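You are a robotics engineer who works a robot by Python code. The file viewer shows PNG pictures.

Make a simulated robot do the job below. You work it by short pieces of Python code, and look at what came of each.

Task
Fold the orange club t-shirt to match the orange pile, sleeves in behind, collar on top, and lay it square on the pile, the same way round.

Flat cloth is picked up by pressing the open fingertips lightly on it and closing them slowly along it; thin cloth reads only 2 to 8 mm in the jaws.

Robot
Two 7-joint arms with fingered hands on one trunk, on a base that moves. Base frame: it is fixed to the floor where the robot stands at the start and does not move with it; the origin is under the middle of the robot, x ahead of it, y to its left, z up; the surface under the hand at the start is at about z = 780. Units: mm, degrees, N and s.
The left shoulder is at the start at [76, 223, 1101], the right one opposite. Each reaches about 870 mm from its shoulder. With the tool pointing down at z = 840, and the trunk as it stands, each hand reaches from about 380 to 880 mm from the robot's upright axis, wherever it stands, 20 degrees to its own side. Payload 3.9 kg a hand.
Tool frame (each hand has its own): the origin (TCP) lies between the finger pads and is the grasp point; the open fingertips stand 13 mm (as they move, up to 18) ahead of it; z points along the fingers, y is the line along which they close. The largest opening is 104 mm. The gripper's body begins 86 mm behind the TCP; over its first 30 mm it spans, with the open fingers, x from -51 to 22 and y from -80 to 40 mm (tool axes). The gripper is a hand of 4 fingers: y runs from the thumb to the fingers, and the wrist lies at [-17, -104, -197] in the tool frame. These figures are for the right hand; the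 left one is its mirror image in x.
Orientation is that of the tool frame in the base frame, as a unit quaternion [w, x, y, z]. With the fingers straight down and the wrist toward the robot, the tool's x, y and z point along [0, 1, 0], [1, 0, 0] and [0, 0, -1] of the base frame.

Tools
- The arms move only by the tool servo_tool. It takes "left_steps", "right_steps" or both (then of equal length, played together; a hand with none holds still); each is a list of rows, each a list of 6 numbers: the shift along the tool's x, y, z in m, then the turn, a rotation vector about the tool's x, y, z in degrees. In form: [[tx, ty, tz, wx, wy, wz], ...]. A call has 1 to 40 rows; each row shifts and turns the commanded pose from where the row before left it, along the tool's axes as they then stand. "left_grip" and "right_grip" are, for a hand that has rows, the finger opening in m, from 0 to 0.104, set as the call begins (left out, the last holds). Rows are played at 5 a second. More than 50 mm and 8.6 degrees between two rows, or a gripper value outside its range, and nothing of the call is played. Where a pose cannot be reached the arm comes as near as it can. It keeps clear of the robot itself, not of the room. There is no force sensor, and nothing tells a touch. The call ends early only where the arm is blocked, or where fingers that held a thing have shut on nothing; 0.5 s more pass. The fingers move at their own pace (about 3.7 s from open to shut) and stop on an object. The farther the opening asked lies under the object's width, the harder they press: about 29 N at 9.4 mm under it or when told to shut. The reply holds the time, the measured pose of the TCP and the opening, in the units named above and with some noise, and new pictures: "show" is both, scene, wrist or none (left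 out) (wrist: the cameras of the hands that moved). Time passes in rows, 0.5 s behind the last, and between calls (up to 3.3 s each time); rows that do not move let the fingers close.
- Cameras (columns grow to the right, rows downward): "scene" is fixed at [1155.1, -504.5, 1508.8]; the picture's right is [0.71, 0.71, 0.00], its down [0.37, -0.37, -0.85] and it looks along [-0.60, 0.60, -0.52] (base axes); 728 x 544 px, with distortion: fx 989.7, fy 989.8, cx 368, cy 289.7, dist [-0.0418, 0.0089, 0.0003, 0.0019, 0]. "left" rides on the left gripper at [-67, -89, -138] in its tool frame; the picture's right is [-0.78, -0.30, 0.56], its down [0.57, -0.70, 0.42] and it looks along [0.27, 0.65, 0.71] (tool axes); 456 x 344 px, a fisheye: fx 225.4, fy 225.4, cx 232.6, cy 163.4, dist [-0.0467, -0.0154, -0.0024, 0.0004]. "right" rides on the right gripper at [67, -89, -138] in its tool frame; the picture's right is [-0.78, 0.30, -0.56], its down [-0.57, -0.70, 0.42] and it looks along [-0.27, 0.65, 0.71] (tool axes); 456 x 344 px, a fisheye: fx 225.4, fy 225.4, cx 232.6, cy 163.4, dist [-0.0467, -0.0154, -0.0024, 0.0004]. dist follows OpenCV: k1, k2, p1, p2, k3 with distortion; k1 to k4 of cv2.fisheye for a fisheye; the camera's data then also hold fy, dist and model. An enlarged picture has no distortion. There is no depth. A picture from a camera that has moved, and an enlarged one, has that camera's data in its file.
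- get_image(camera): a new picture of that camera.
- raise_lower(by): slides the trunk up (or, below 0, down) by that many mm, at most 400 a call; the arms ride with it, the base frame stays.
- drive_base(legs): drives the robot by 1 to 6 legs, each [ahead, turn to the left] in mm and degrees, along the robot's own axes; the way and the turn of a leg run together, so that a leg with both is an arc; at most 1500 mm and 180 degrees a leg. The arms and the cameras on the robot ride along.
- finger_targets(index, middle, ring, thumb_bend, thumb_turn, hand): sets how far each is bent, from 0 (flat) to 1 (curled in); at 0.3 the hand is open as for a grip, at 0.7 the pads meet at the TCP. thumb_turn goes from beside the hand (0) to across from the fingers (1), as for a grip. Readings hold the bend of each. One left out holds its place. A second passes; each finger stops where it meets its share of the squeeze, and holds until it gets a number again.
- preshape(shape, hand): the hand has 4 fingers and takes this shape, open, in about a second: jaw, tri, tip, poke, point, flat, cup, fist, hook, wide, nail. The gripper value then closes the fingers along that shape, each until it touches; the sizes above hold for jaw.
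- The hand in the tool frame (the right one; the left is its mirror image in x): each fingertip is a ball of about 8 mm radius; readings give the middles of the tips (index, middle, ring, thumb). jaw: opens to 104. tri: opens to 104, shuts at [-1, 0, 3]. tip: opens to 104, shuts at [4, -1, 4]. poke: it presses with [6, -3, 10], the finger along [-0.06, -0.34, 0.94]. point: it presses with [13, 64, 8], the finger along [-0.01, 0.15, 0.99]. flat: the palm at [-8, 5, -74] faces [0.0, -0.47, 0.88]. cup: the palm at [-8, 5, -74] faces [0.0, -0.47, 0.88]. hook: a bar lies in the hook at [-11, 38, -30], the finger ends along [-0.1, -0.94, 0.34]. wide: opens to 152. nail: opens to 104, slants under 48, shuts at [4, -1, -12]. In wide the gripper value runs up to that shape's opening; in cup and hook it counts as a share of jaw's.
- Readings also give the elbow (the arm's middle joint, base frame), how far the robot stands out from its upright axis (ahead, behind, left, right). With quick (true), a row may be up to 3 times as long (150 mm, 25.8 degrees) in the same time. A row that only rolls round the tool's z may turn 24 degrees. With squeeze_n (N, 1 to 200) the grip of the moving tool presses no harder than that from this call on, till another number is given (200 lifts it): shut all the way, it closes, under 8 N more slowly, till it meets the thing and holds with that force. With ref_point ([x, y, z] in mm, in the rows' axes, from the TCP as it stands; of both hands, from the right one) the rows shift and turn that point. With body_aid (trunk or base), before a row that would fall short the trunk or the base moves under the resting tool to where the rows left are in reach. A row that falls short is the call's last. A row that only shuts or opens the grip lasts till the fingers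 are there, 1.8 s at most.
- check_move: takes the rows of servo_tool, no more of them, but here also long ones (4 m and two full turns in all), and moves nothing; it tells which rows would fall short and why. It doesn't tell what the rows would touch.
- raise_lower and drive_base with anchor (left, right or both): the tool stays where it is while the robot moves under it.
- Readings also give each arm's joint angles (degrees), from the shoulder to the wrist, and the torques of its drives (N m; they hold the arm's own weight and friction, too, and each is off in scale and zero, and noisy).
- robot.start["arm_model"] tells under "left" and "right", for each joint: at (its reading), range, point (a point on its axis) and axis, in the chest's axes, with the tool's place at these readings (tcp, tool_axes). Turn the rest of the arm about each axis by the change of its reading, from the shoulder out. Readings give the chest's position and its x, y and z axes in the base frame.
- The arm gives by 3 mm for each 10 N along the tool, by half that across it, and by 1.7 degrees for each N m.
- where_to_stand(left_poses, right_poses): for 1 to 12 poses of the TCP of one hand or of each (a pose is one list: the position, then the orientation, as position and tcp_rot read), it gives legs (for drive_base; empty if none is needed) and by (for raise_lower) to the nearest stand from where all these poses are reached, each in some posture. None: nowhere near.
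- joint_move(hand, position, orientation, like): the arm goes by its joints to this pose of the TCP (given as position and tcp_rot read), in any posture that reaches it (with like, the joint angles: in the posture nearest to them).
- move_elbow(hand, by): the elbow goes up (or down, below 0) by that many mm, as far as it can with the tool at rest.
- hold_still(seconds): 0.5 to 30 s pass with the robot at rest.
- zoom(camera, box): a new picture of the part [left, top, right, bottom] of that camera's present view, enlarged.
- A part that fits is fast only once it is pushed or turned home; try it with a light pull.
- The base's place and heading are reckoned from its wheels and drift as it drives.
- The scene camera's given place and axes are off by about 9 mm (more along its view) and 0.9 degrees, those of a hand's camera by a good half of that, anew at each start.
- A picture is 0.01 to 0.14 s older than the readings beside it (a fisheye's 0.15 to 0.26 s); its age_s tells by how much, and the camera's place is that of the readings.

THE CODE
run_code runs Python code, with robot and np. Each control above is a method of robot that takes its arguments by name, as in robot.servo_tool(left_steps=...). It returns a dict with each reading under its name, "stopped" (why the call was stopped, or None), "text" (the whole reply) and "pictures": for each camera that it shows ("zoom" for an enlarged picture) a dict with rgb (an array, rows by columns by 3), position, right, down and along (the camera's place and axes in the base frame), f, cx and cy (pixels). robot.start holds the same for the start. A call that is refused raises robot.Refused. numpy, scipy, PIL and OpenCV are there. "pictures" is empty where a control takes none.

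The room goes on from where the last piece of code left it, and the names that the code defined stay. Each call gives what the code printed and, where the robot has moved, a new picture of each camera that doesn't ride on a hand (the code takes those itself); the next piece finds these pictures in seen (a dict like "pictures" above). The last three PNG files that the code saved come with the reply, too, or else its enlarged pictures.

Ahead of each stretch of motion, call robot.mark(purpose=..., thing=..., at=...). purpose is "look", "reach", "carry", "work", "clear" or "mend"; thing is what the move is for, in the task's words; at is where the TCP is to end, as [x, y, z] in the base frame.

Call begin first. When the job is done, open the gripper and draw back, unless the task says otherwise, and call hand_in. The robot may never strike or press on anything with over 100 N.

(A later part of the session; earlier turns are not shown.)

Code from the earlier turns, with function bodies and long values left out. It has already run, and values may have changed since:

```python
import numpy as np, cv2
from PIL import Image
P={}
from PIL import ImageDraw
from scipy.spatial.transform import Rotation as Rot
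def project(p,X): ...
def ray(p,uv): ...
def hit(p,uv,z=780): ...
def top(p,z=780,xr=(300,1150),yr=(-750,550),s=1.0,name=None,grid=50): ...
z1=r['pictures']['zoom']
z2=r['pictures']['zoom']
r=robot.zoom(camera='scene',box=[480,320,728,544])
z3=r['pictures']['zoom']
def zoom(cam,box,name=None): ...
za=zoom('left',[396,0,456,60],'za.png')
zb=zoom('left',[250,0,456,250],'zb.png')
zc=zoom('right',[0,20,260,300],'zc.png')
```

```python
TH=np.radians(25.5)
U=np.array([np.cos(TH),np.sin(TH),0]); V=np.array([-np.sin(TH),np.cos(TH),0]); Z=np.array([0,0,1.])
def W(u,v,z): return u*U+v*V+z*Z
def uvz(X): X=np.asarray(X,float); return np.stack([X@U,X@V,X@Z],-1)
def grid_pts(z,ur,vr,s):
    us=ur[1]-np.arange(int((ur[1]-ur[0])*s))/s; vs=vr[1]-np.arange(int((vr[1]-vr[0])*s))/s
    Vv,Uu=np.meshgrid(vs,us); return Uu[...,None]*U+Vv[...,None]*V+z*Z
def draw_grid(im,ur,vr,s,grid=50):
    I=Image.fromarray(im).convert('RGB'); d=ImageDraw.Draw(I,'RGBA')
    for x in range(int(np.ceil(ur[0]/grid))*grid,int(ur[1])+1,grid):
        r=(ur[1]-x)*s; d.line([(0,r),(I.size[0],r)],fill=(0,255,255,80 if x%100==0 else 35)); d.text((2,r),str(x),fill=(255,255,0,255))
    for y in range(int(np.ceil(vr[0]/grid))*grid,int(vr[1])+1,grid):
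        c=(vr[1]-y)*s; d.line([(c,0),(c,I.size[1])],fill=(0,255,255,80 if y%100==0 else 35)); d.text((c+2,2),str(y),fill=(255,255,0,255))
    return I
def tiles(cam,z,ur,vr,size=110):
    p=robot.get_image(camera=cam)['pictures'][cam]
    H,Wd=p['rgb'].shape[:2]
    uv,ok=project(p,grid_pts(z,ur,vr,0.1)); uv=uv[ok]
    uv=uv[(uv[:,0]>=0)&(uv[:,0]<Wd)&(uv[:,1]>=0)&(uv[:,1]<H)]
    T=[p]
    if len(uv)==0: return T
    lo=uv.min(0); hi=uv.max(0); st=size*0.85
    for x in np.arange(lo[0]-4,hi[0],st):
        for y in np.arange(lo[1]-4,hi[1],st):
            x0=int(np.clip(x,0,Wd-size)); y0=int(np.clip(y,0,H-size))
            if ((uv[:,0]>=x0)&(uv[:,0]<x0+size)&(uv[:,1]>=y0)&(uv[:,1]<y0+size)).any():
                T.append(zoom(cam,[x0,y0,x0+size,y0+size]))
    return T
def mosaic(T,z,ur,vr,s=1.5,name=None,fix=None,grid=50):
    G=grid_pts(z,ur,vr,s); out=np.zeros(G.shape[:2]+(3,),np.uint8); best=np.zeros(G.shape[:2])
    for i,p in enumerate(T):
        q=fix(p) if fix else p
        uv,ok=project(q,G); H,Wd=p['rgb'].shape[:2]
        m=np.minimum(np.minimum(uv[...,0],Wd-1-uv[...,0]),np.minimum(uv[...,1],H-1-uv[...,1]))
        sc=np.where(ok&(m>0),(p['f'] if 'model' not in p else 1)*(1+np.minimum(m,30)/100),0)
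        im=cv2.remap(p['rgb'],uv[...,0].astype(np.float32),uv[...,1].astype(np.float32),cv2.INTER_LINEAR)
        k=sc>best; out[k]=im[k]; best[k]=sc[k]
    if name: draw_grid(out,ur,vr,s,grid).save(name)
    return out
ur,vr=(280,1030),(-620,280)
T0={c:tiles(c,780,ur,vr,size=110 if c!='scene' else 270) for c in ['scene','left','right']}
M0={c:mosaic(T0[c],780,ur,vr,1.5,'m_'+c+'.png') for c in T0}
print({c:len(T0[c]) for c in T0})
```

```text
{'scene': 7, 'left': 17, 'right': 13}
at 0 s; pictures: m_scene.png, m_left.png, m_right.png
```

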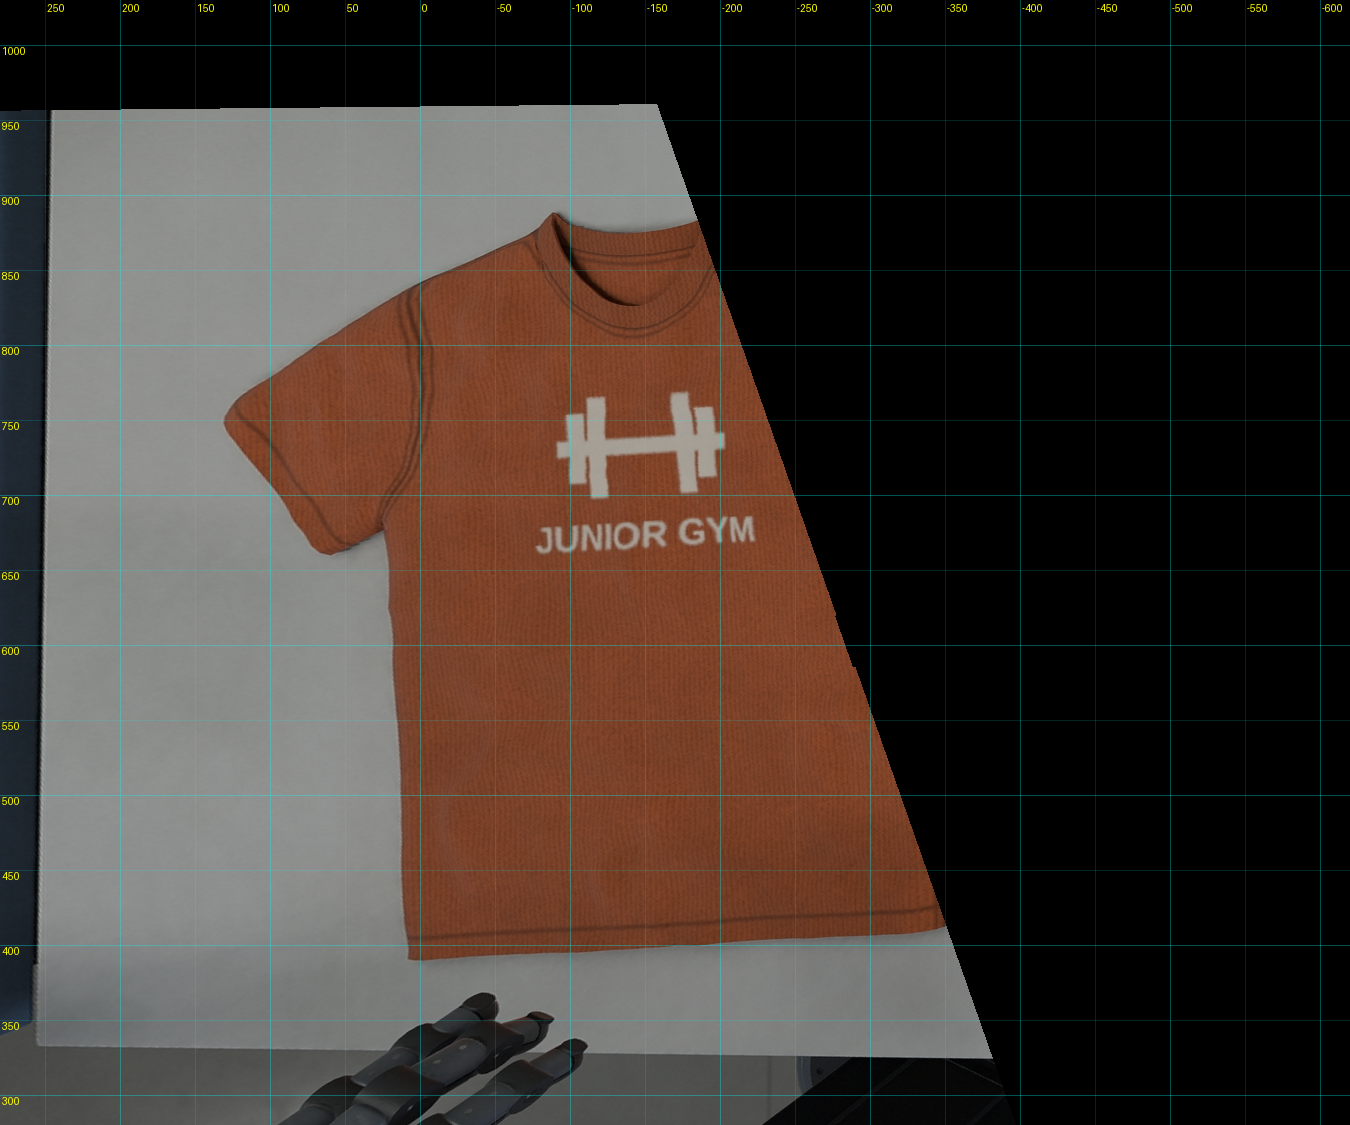

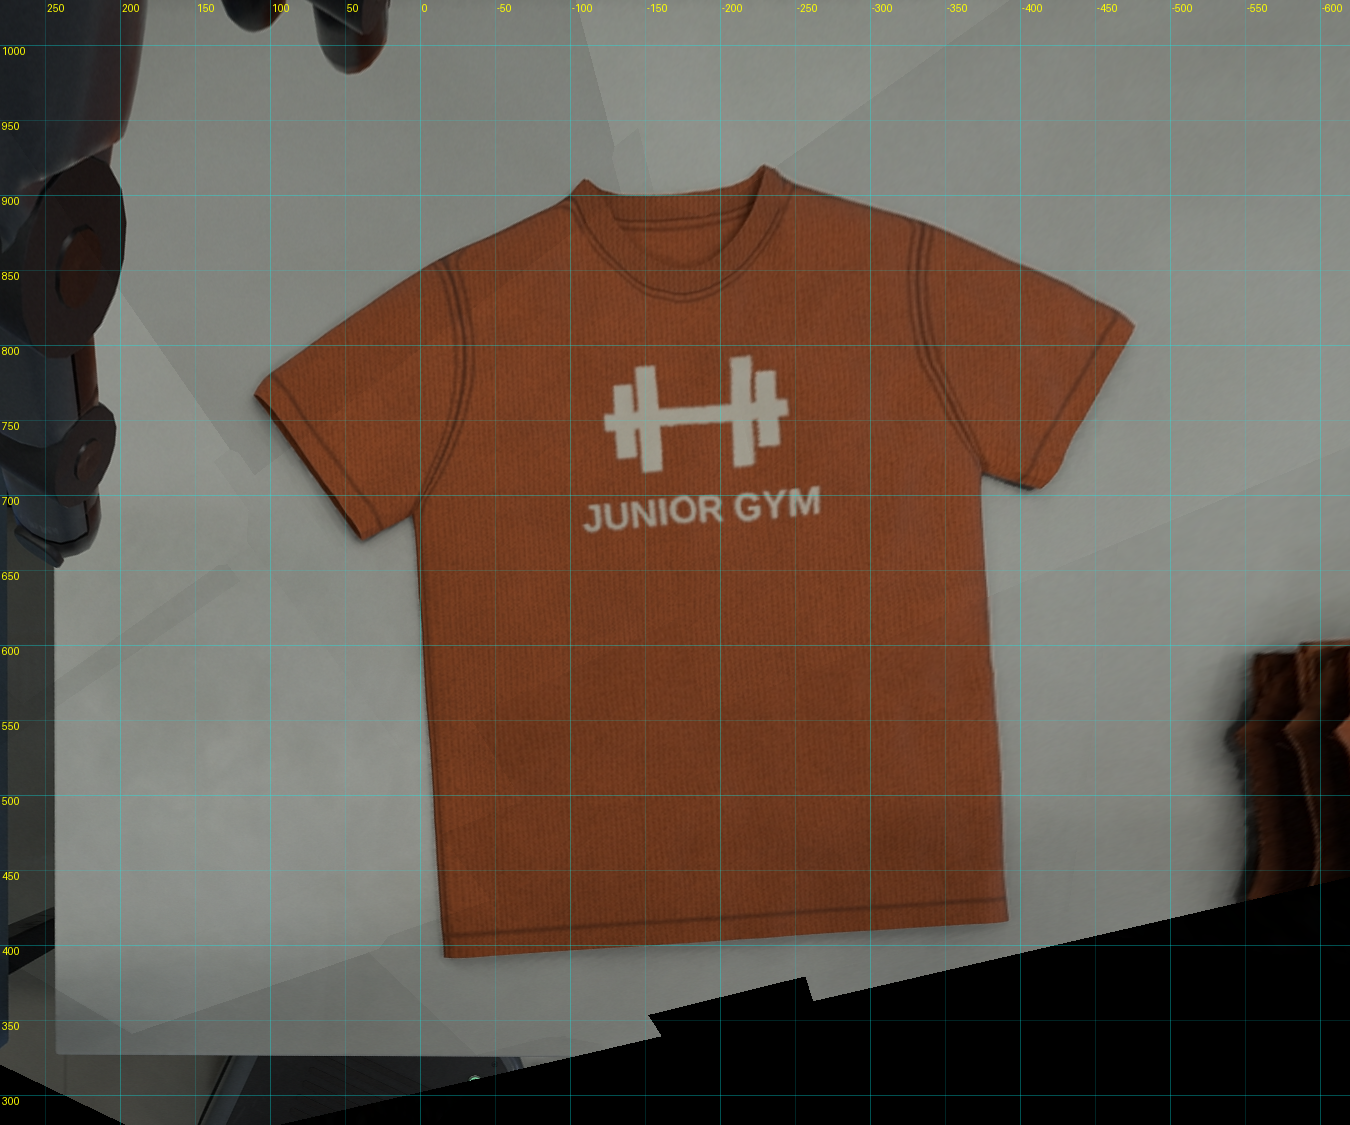

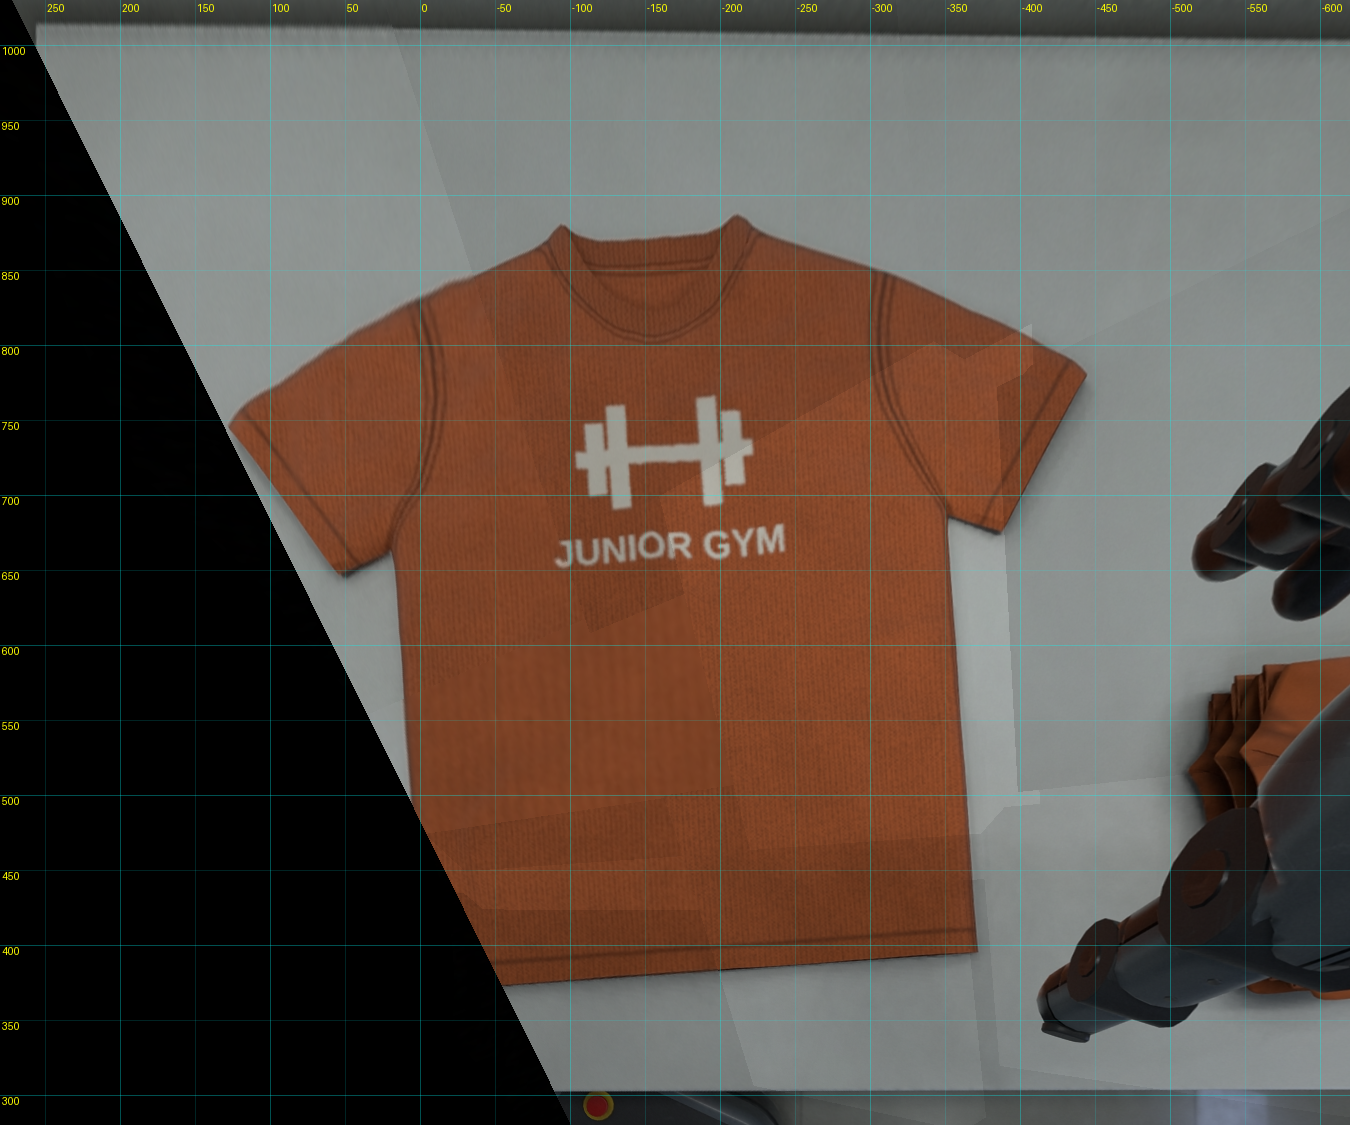

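```python
from scipy.optimize import least_squares
def mp(c,r,ur=(280,1030),vr=(-620,280),s=1.5,z=780): return W(ur[1]-r/s,vr[1]-c/s,z)
F={'scene':dict(cl=(555,213),lt=(595,398),lb=(600,498),rt=(679,393),rb=(689,492),bl=(557,450),br=(724,440),J=(537,552),Mb=(754,541),Mt=(753,517),hl=(409,959),sl=(224,422),al=(383,529),tc=(37,1046)),
'left':dict(cl=(585,180),cr=(765,165),lt=(645,366),lb=(652,471),rt=(741,356),rb=(744,466),bl=(604,423),br=(788,407),J=(584,531),Mb=(820,514),Mt=(819,487),hl=(444,957),hr=(1008,921),sl=(254,394),sr=(1135,326),al=(414,515),ar=(982,473),tc=(56,1053)),
'right':dict(cl=(562,226),cr=(737,215),lt=(615,405),lb=(622,508),rt=(705,396),rb=(713,505),bl=(575,461),br=(753,447),J=(556,567),Mb=(785,551),Mt=(784,524),hr=(977,951),sl=(228,427),sr=(1087,374),al=(391,548),ar=(948,515))}
EN={'scene':[(300,1049),(990,1058)],'left':[(56,1053),(520,1056)],'right':[(500,1091),(1340,1090)]}
EL={'scene':[(51,112),(37,1046)],'left':[(55,580),(56,1053)],'right':[(37,30),(36,70)]}
cams=['scene','left','right']; names=sorted({k for c in F for k in F[c]})
C0={c:T0[c][0]['position'] for c in cams}
def dr(c,px): d=mp(*px)-C0[c]; return d/np.linalg.norm(d)
def res(x):
    out=[]; pts={n:x[22+3*i:25+3*i] for i,n in enumerate(names)}; zt,un,an,vl=x[18:22]
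    for j,c in enumerate(cams):
        t=x[6*j:6*j+3]; w=x[6*j+3:6*j+6]; R=Rot.from_rotvec(np.radians(w)).as_matrix(); C=C0[c]+t
        out+=list(t/(7 if c=='scene' else 4))+list(w/(0.6 if c=='scene' else 0.45))
        for n,px in F[c].items():
            d=R@dr(c,px); e=pts[n]-C; out+=list((e-d*(e@d))/(0.7 if n not in('al','ar','sl','sr') else 2))
        for px in EN[c]:
            d=R@dr(c,px); q=uvz(C+d*(zt-C[2])/d[2]); out.append((q[0]-un-an*q[1]/1000)/1)
        for px in EL[c]:
            d=R@dr(c,px); q=uvz(C+d*(zt-C[2])/d[2]); out.append((q[1]-vl+an*q[0]/1000)/1)
    out.append((pts['tc'][2]-zt)/0.5); out.append((zt-780)/10)
    for n in names:
        if n!='tc': out.append((pts[n][2]-zt-6)/4)
    return np.array(out)
x0=np.r_[np.zeros(18),780,315,0,250,np.concatenate([mp(*[F[c][n] for c in cams if n in F[c]][0]) for n in names])]
S=least_squares(res,x0); x=S.x
np.set_printoptions(precision=1,suppress=True,linewidth=150)
print(S.cost); print(x[:18].reshape(3,6).round(2).tolist(),x[18:22])
cov=np.linalg.inv(S.jac.T@S.jac); print('sd',np.sqrt(np.diag(cov))[18:25])
for i,n in enumerate(names): print(n,uvz(x[22+3*i:25+3*i]))
BA0=x.copy()
def tool(r,h):
    q=r[h+'_tcp_rot']; return np.array(r[h+'_position'],float),Rot.from_quat([q[1],q[2],q[3],q[0]]).as_matrix()
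def show_tips(r,h,box,name,fix=None,cam=None):
    z=zoom(cam or h,box); p,R=tool(r,h); tips=np.array(r[h+'_fingertips'])@R.T+p
    q=fix(z) if fix else z
    uv,_=project(q,tips); I=Image.fromarray(np.clip(z['rgb']*1.6,0,255).astype(np.uint8)).resize((z['rgb'].shape[1]*2,z['rgb'].shape[0]*2),Image.LANCZOS); d=ImageDraw.Draw(I)
    for t,a in zip(tips,uv):
        rad=8*z['f']/((t-q['position'])@q['along'])*2; a=(a+.5)*2
        d.ellipse([a[0]-rad,a[1]-rad,a[0]+rad,a[1]+rad],outline=(0,255,0))
    I.save(name); return z
show_tips(robot.start,'left',[130,120,300,290],'tl.png'); show_tips(robot.start,'right',[170,130,340,300],'tr.png'); show_tips(robot.start,'right',[140,260,290,410],'ts.png',cam='scene');
```

```text
19.941486619295436
[[-1.86, -9.92, 7.66, 0.13, -0.03, 0.49], [-6.48, -5.4, -3.87, 0.13, 0.86, -0.1], [7.09, 8.64, -0.42, -0.33, -0.38, -0.16]] [791.1 317.9   3.6 241.8]
sd [4.1 3.5 4.6 4.9 3.1 3.3 3.9]
J [651.5 -96.7 797.5]
Mb [ 660.4 -242.2  799.7]
Mt [ 676.8 -241.5  800.2]
al [664.5   9.2 794.8]
ar [ 686.9 -346.7  795.9]
bl [ 718.9 -109.   797.4]
br [ 726.6 -222.   799.7]
cl [875.4 -99.1 791.9]
cr [ 882.3 -211.8  793.1]
hl [381.5 -10.3 794.1]
hr [ 406.1 -363.7  797.9]
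lb [ 688.1 -138.8  798.5]
lt [ 753.7 -134.4  798.1]
rb [ 691.7 -196.5  797.3]
rt [ 757.7 -192.1  800.5]
sl [737.1 109.6 798.7]
sr [ 775.9 -436.3  798. ]
tc [318.9 240.6 791.2]
at 0 s; pictures: tl.png, tr.png, ts.png
```

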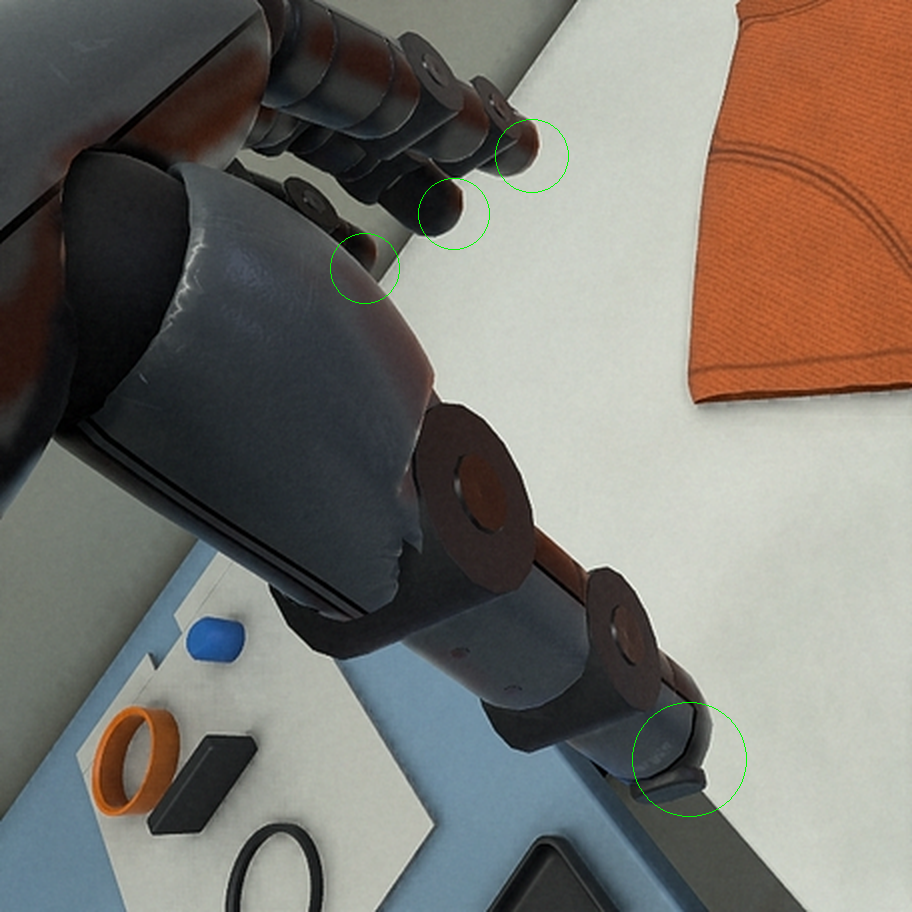

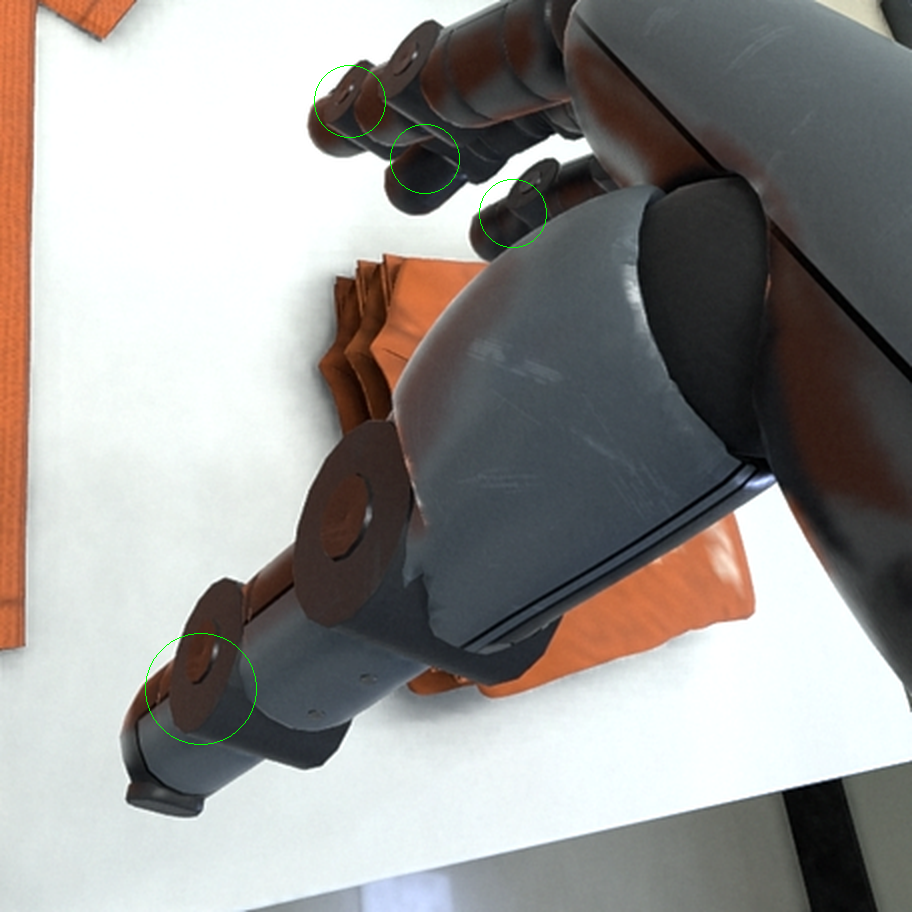

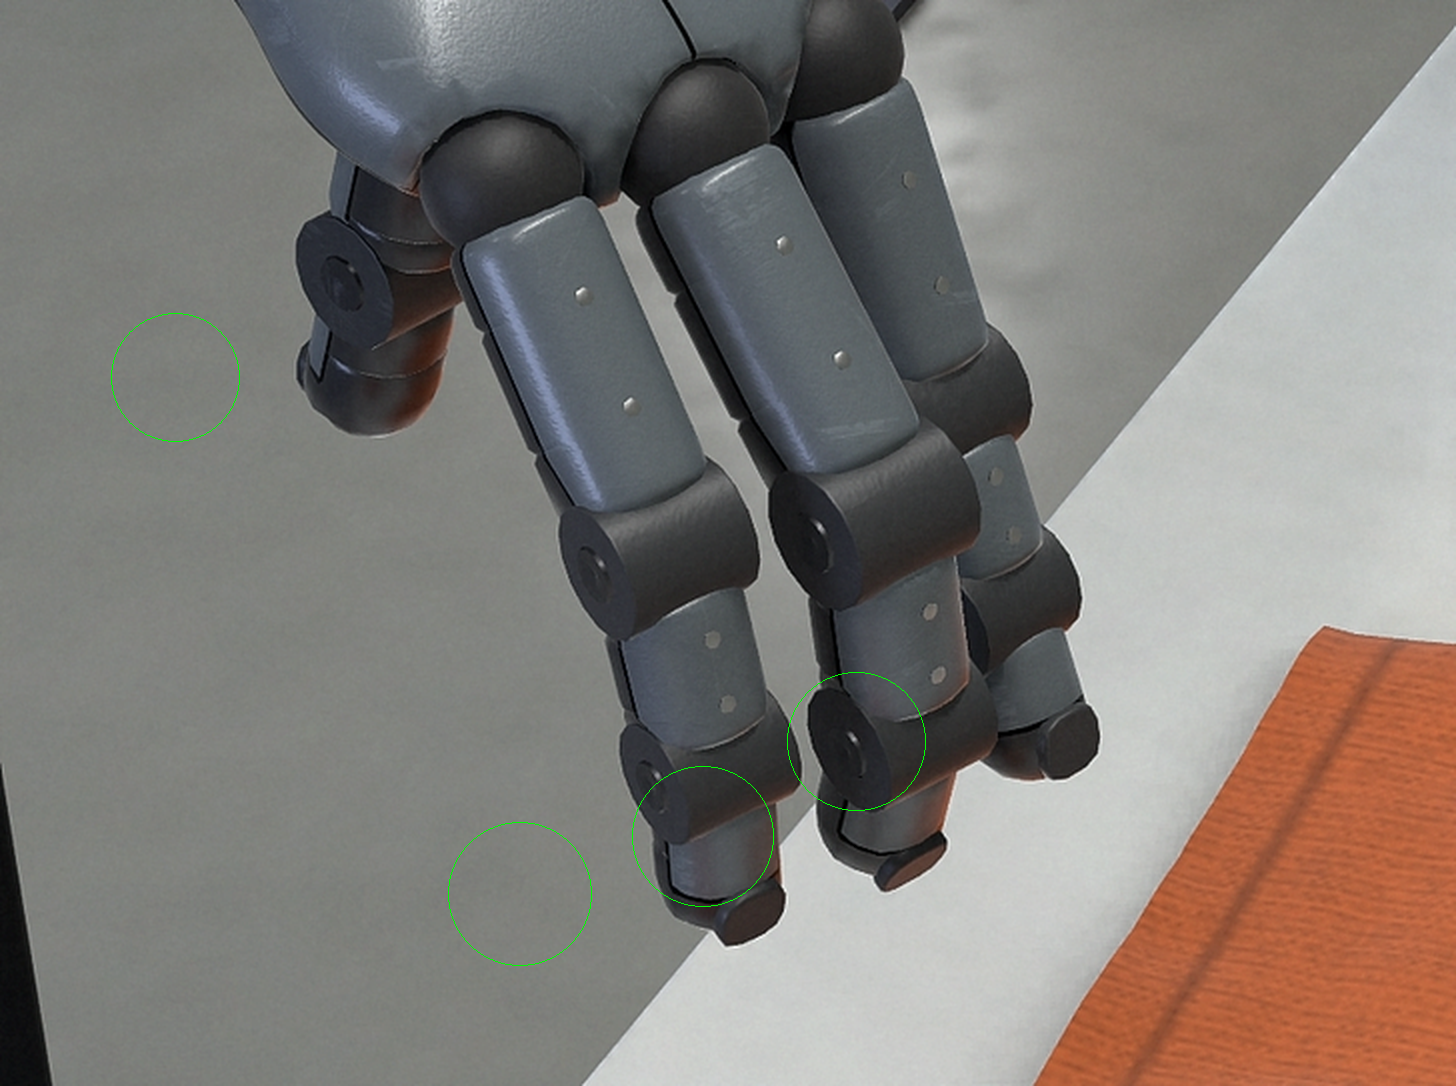

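```python
zl=show_tips(robot.start,'left',[130,120,300,290],'tl_.png'); zr=show_tips(robot.start,'right',[170,130,340,300],'tr_.png'); zs=show_tips(robot.start,'right',[140,260,290,410],'ts_.png',cam='scene')
import os
for f in ['tl_.png','tr_.png','ts_.png']: os.remove(f)
zs2=show_tips(robot.start,'left',[430,20,580,170],'ts2.png',cam='scene')
```

```text
at 0 s; pictures: ts2.png
```

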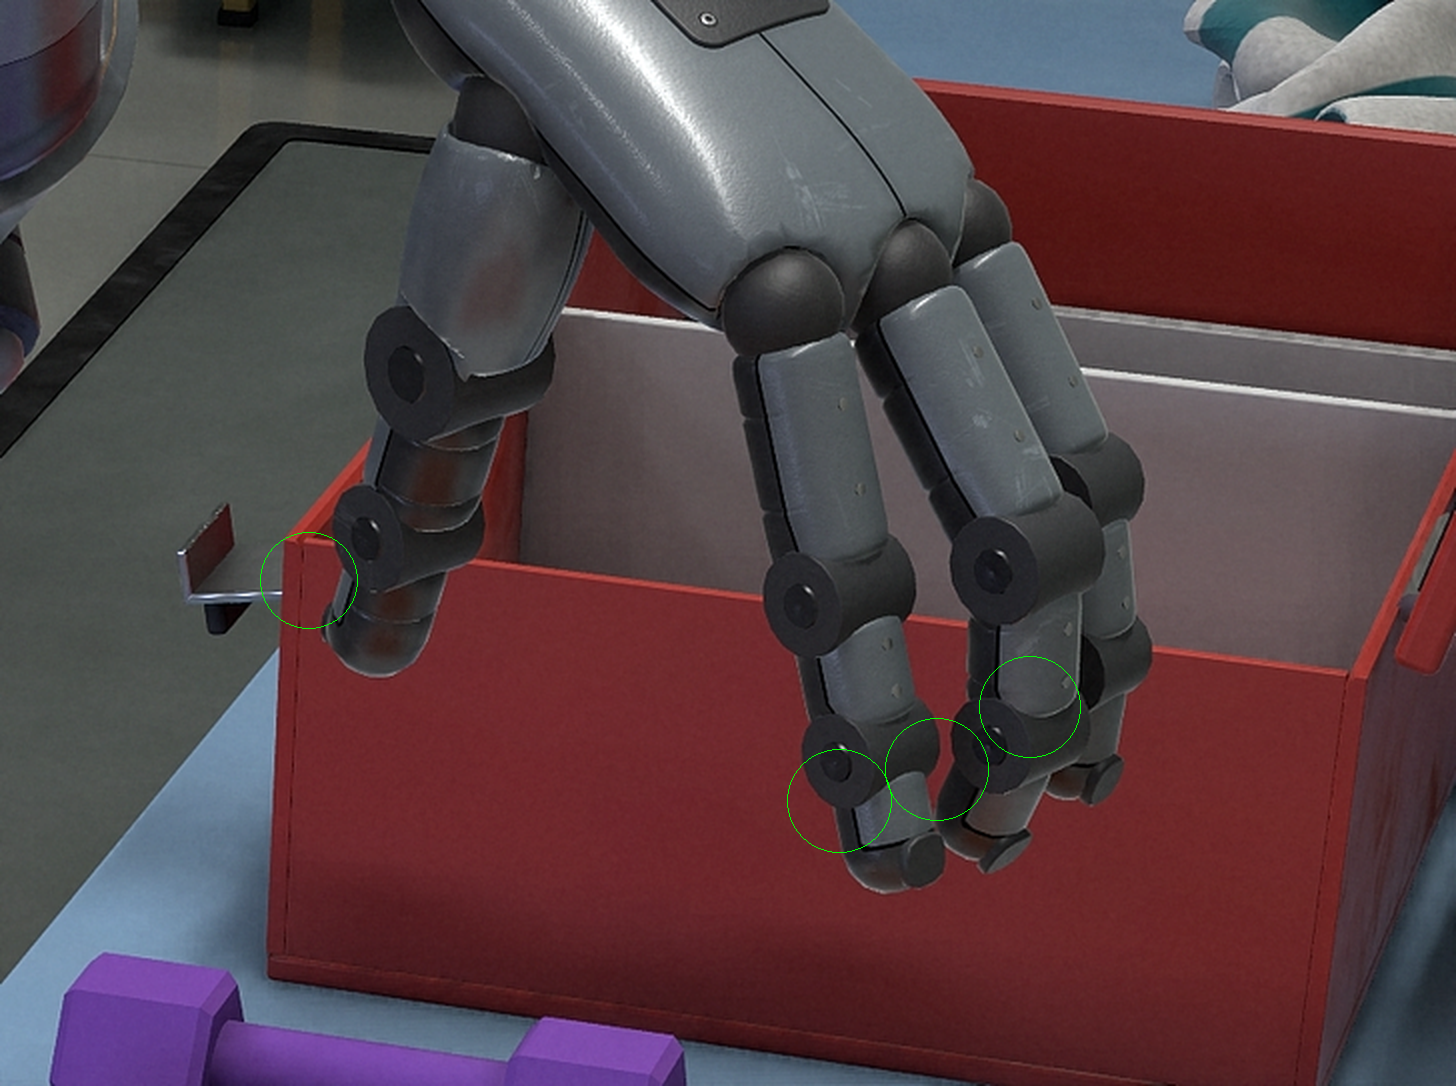

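```python
def up(a): return np.array(a,float)/2-.5
TIPS=[('left','left',zl,[(508,146),(432,205),(347,252),(665,738)]),('right','right',zr,[(339,126),(416,183),(501,232),(168,742)]),
('scene','right',zs,[(1040,722),(877,812),(718,868),(372,370)]),('scene','left',zs2,[(887,848),(983,820),(1078,760),(381,628)])]
TP={h:tool(robot.start,h) for h in['left','right']}
def rv(w): return Rot.from_rotvec(np.radians(w)).as_matrix()
NP=22+3*len(names)
def camof(x,c):
    j=cams.index(c); t=x[6*j:6*j+3]; R=rv(x[6*j+3:6*j+6]); C=C0[c]+t
    if c!='scene':
        k=NP+6*(j-1); Ra=rv(x[k+3:k+6]); C=TP[c][0]+x[k:k+3]+Ra@(C-TP[c][0]); R=Ra@R
    return C,R
def res2(x):
    out=[]; pts={n:x[22+3*i:25+3*i] for i,n in enumerate(names)}; zt,un,an,vl=x[18:22]
    for j,c in enumerate(cams):
        out+=list(x[6*j:6*j+3]/(7 if c=='scene' else 3.5))+list(x[6*j+3:6*j+6]/(0.6 if c=='scene' else 0.35))
        C,R=camof(x,c)
        for n,px in F[c].items():
            d=R@dr(c,px); e=pts[n]-C; out+=list((e-d*(e@d))/(0.8 if n not in('al','ar','sl','sr') else 2))
        for px in EN[c]:
            d=R@dr(c,px); q=uvz(C+d*(zt-C[2])/d[2]); out.append((q[0]-un-an*q[1]/1000)/1)
        for px in EL[c]:
            d=R@dr(c,px); q=uvz(C+d*(zt-C[2])/d[2]); out.append((q[1]-vl+an*q[0]/1000)/1)
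    for j in range(2): out+=list(x[NP+6*j:NP+6*j+3]/2.5)+list(x[NP+6*j+3:NP+6*j+6]/0.3)
    for c,h,z,px in TIPS:
        C,R=camof(x,c); k=NP+6*(cams.index(h)-1)
        tips=np.array(robot.start[h+'_fingertips'])@(rv(x[k+3:k+6])@TP[h][1]).T+TP[h][0]+x[k:k+3]
        for t,a in zip(tips,px):
            d=R@ray(z,up(a))[0]; e=t-C; out+=list((e-d*(e@d))/1.5)
    out.append((pts['tc'][2]-zt)/0.5); out.append((zt-780)/10)
    for n in names:
        if n!='tc': out.append((pts[n][2]-zt-6)/4)
    return np.array(out)
S=least_squares(res2,np.r_[BA0,np.zeros(12)]); x=S.x; BA1=x.copy()
print(S.cost); print(x[:18].reshape(3,6).round(2).tolist(),x[18:22], x[NP:].round(2).tolist())
cov=np.linalg.inv(S.jac.T@S.jac); print('sd',np.sqrt(np.diag(cov))[18:25])
for i,n in enumerate(names): print(n,uvz(x[22+3*i:25+3*i]))
```

```text
25.58218282845472
[[5.58, -17.97, 10.78, 0.12, -0.03, 0.43], [-2.66, -2.42, -1.78, 0.03, 0.55, -0.06], [6.45, 0.13, 0.11, -0.22, -0.22, -0.05]] [787.5 317.5   4.7 243.1] [-3.23, -2.74, -2.13, 0.08, 0.3, -0.1, 2.52, 5.04, 0.28, -0.17, -0.12, -0.15]
sd [2.6 2.4 4.1 3.7 2.  2.1 2.4]
J [654.1 -99.1 794. ]
Mb [ 663.  -246.1  796.3]
Mt [ 679.5 -245.4  796.7]
al [667.3   7.8 791.3]
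ar [ 689.6 -351.6  792.4]
bl [ 722.1 -111.6  793.9]
br [ 729.8 -225.7  796.3]
cl [ 880.  -101.8  788.4]
cr [ 886.8 -215.4  789.7]
hl [381.6 -11.6 790.6]
hr [ 406.1 -368.7  794.2]
lb [ 690.9 -141.7  795. ]
lt [ 757.2 -137.3  794.6]
rb [ 694.5 -199.9  793.8]
rt [ 761.1 -195.6  797. ]
sl [740.6 109.  795.2]
sr [ 779.4 -442.1  794.6]
tc [318.7 241.6 787.5]
at 0 s; pictures: none, as the robot has not moved
```

```python
MOUNT={}
for h in['left','right']:
    j=cams.index(h); R=TP[h][1]; MOUNT[h]=(R.T@BA1[6*j:6*j+3],R.T@BA1[6*j+3:6*j+6])
CAMT={'left':np.array([[-0.78,-0.30,0.56],[0.57,-0.70,0.42],[0.27,0.65,0.71]]),'right':np.array([[-0.78,0.30,-0.56],[-0.57,-0.70,0.42],[-0.27,0.65,0.71]])}
for h in CAMT: CAMT[h]=np.array([T0[h][0][k] for k in('right','down','along')])@TP[h][1]
def fixer(c):
    def f(p):
        q=dict(p)
        if c=='scene': t=BA1[:3]; R=rv(BA1[3:6])
        else:
            A=np.array([p['right'],p['down'],p['along']]); Rt=A.T@CAMT[c]
            t=Rt@MOUNT[c][0]; R=rv(Rt@MOUNT[c][1])
        q['position']=p['position']+t
        for k in('right','down','along'): q[k]=R@p[k]
        return q
    return f
FX={c:fixer(c) for c in cams}
ur,vr=(300,700),(-920,-470)
T1={c:tiles(c,800,ur,vr,size=76) for c in['left','right']}
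T1['left']+= [za,z2]
mosaic(T1['left'],830,ur,vr,2.5,'p_left.png',FX['left']); mosaic(T1['right'],830,ur,vr,2.5,'p_right.png',FX['right']); mosaic(T1['right'],787,ur,vr,2.5,'p_right0.png',FX['right']);
```

```text
at 0 s; pictures: p_left.png, p_right.png, p_right0.png
```

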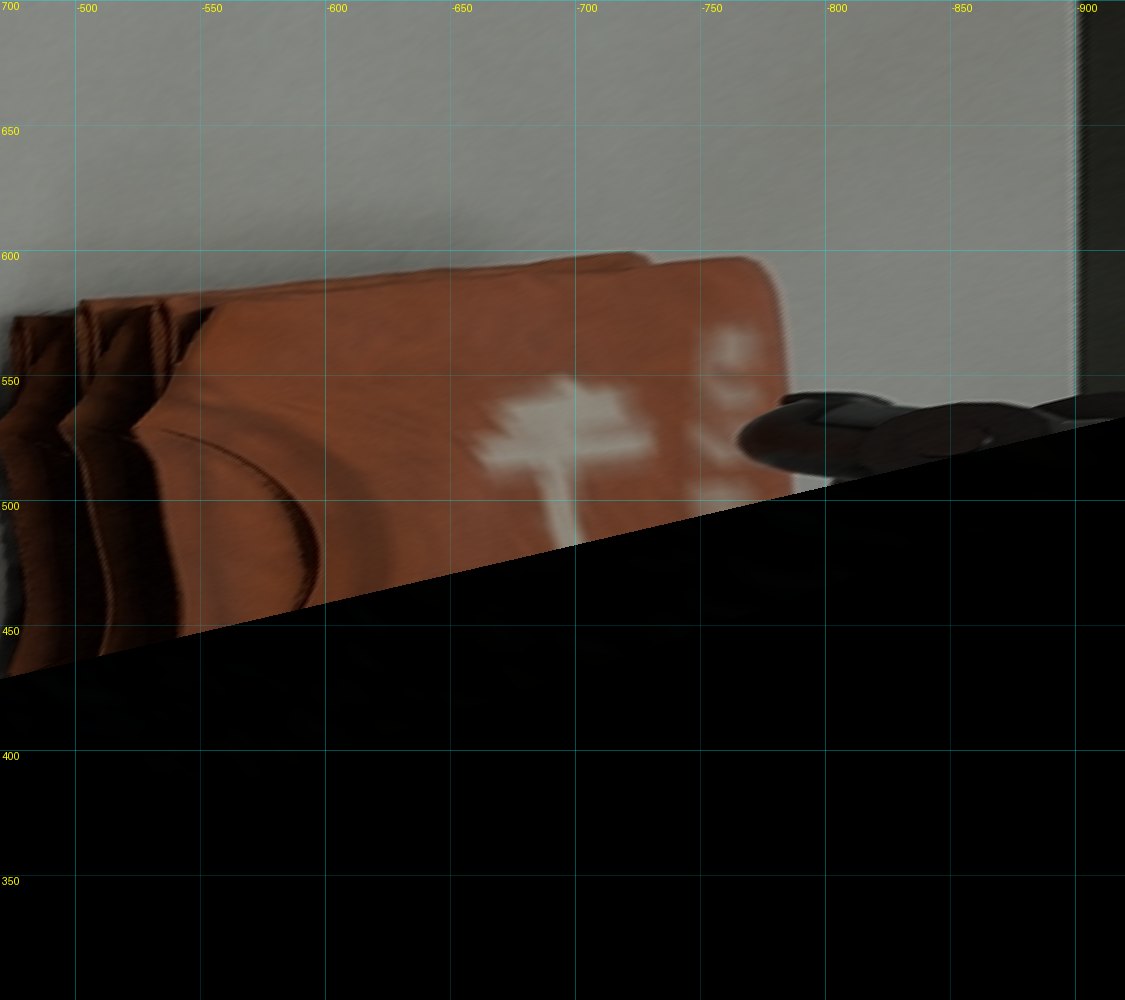

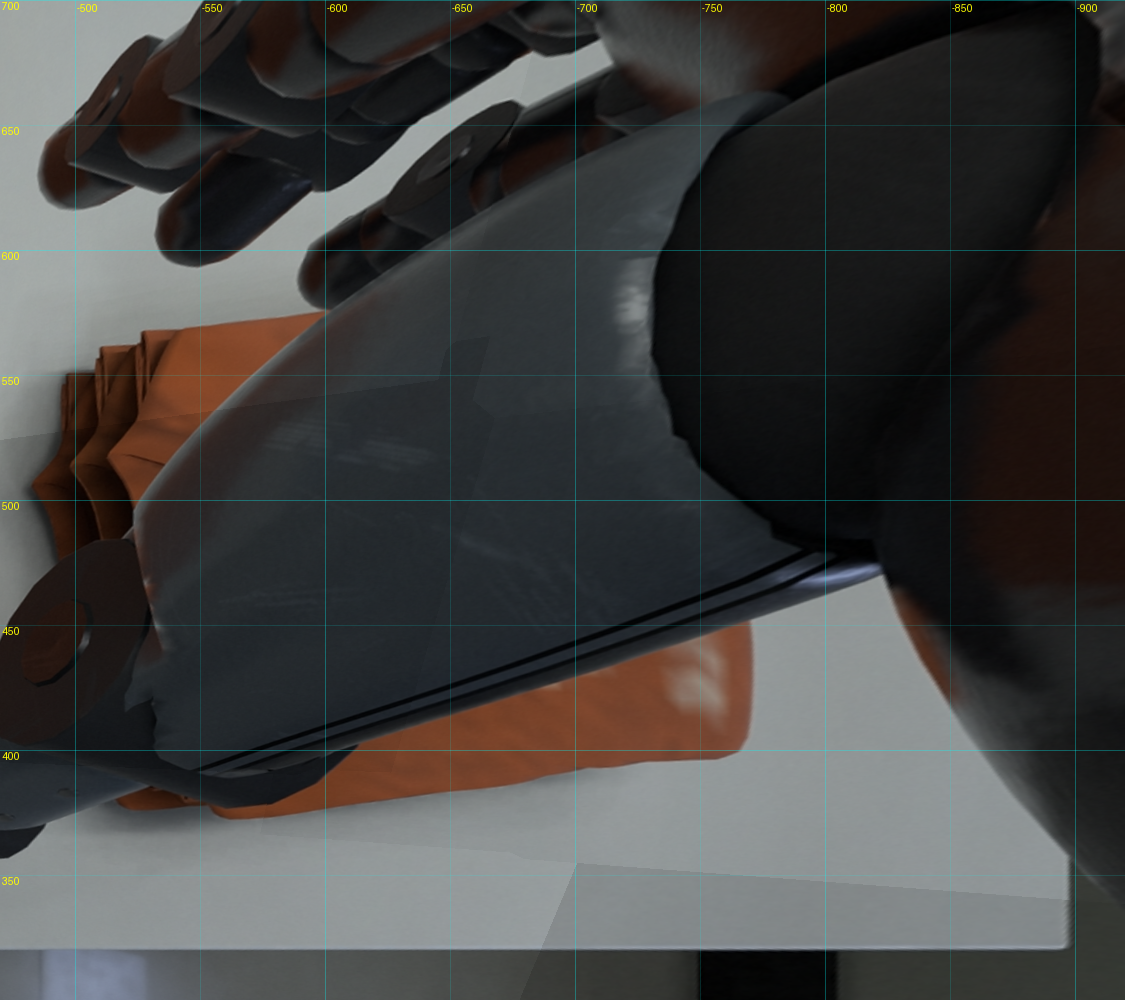

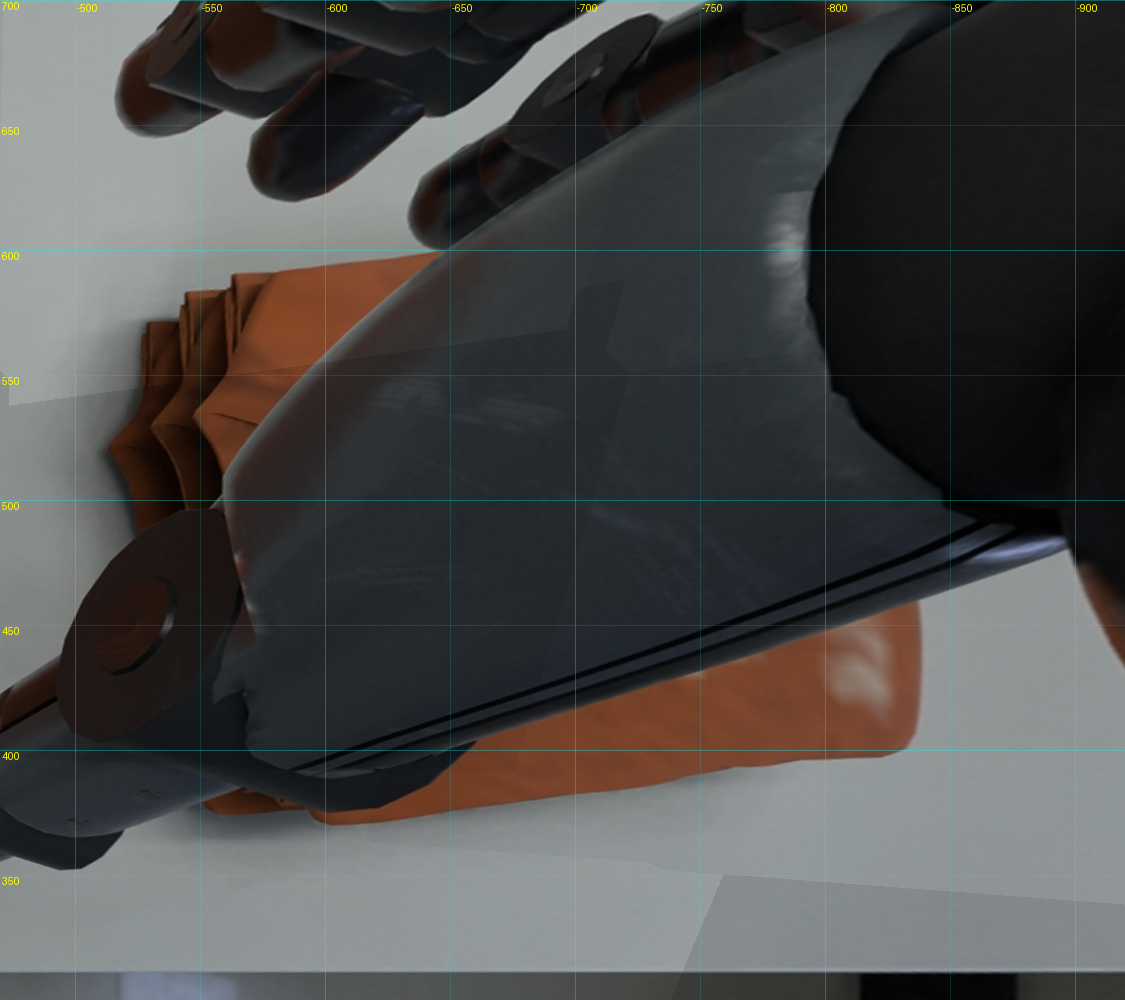

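```python
ps=FX['scene'](P['scene'])
def sym(a,b):
    d1=ray(ps,up(a))[0]; d2=ray(ps,up(b))[0]; C=ps['position']
    def f(t): p=C+t[0]*d1; q=C+t[1]*d2; return [p[0]-q[0],p[1]+q[1],p[2]-q[2]]
    t=least_squares(f,[1500,1500]).x; return C+t[0]*d1,C+t[1]*d2
print('rails',sym((75,810),(168,768)))
def at_x(a,x0): d=ray(ps,up(a))[0]; return ps['position']+d*(x0-ps['position'][0])/d[0]
xr=sym((75,810),(168,768))[0][0]
print('column edge',at_x((186,445),xr),at_x((265,950),xr))
for x0 in(60,80,100,120): print(x0,at_x((20,505),x0),at_x((200,440),x0),at_x((290,100),x0),at_x((25,455),x0))
def tri(obs):
    A=np.zeros((3,3));b=np.zeros(3)
    for p,px in obs:
        d=ray(p,px)[0]; M=np.eye(3)-np.outer(d,d); A+=M; b+=M@p['position']
    X=np.linalg.solve(A,b); return X,[float(np.linalg.norm(np.cross(X-p['position'],ray(p,px)[0]))) for p,px in obs]
print('led',tri([(FX['left'](zb),up((909,625))),(FX['right'](zc),up((199,753)))]))
for zz in(200,300): print(zz,hit(FX['right'](zc),[up((245,682)),up((257,720)),up((110,912)),up((60,731)),up((170,690))],zz))
print('leg',uvz(hit(FX['right'](zc),[up((567,602)),up((640,900))],700)),uvz(hit(FX['right'](zc),[up((567,602)),up((640,900))],0)))
AM=robot.start['arm_model']
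def fk(h,q):
    m=AM[h]; R=np.eye(3); t=np.zeros(3); pts=[];axs=[]
    for i in range(7):
        p=R@np.array(m['point'][i])+t; a=R@np.array(m['axis'][i]); a/=np.linalg.norm(a); pts.append(p); axs.append(a)
        Q=Rot.from_rotvec(a*np.radians(q[i]-m['at'][i])).as_matrix(); R=Q@R; t=Q@(t-p)+p
    tcp=R@np.array(m['tcp'])+t; Rt=R@np.array(m['tool_axes']).T
    J=np.array([np.r_[np.cross(a,tcp-p),a] for p,a in zip(pts,axs)]).T
    return tcp,Rt,J,pts
print(fk('left',AM['left']['at'])[1],TP['left'][1])
z4=zoom('scene',[0,0,330,544],'z4.png')
```

```text
rails (array([-46.1, -40.3, 581.7]), array([-45. ,  40.3, 580.2]))
column edge [-46.1 100.8 845. ] [-46.1  98.2 352.5]
60 [ 60.  -75.5 905.8] [ 60.   56.8 904.2] [  60.   157.6 1117.1] [ 60.  -65.6 938.1]
80 [ 80.  -83.6 916.9] [ 80.   46.3 915.4] [  80.   145.2 1124.4] [ 80.  -73.9 948.7]
100 [100.  -91.8 928.1] [100.   35.8 926.5] [ 100.   132.9 1131.7] [100.  -82.2 959.3]
120 [120.  -99.9 939.2] [120.   25.2 937.7] [ 120.   120.5 1139. ] [120.  -90.5 969.8]
led (array([ 161.4, -113.8,  280.3]), [7.081022933371566, 7.081022933371687])
200 [[ 242.7 -116.6  200. ]
 [ 189.3 -195.6  200. ]
 [ -47.1 -149.2  200. ]
 [ 120.9  123.9  200. ]
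 [ 200.5   15.1  200. ]]
300 [[ 265.  -110.   300. ]
 [ 217.2 -180.8  300. ]
 [   5.2 -139.3  300. ]
 [ 155.8  105.6  300. ]
 [ 227.2    8.1  300. ]]
leg [[ 288.2 -969.1  700. ]
 [-199.9 -958.6  700. ]] [[  134.4 -2059.1     0. ]
 [-1088.4 -2033.      0. ]]
[[-0.  1.  0.]
 [ 1.  0. -0.]
 [-0.  0. -1.]] [[-0.  1.  0.]
 [ 1.  0. -0.]
 [-0.  0. -1.]]
at 0 s; pictures: z4.png
```

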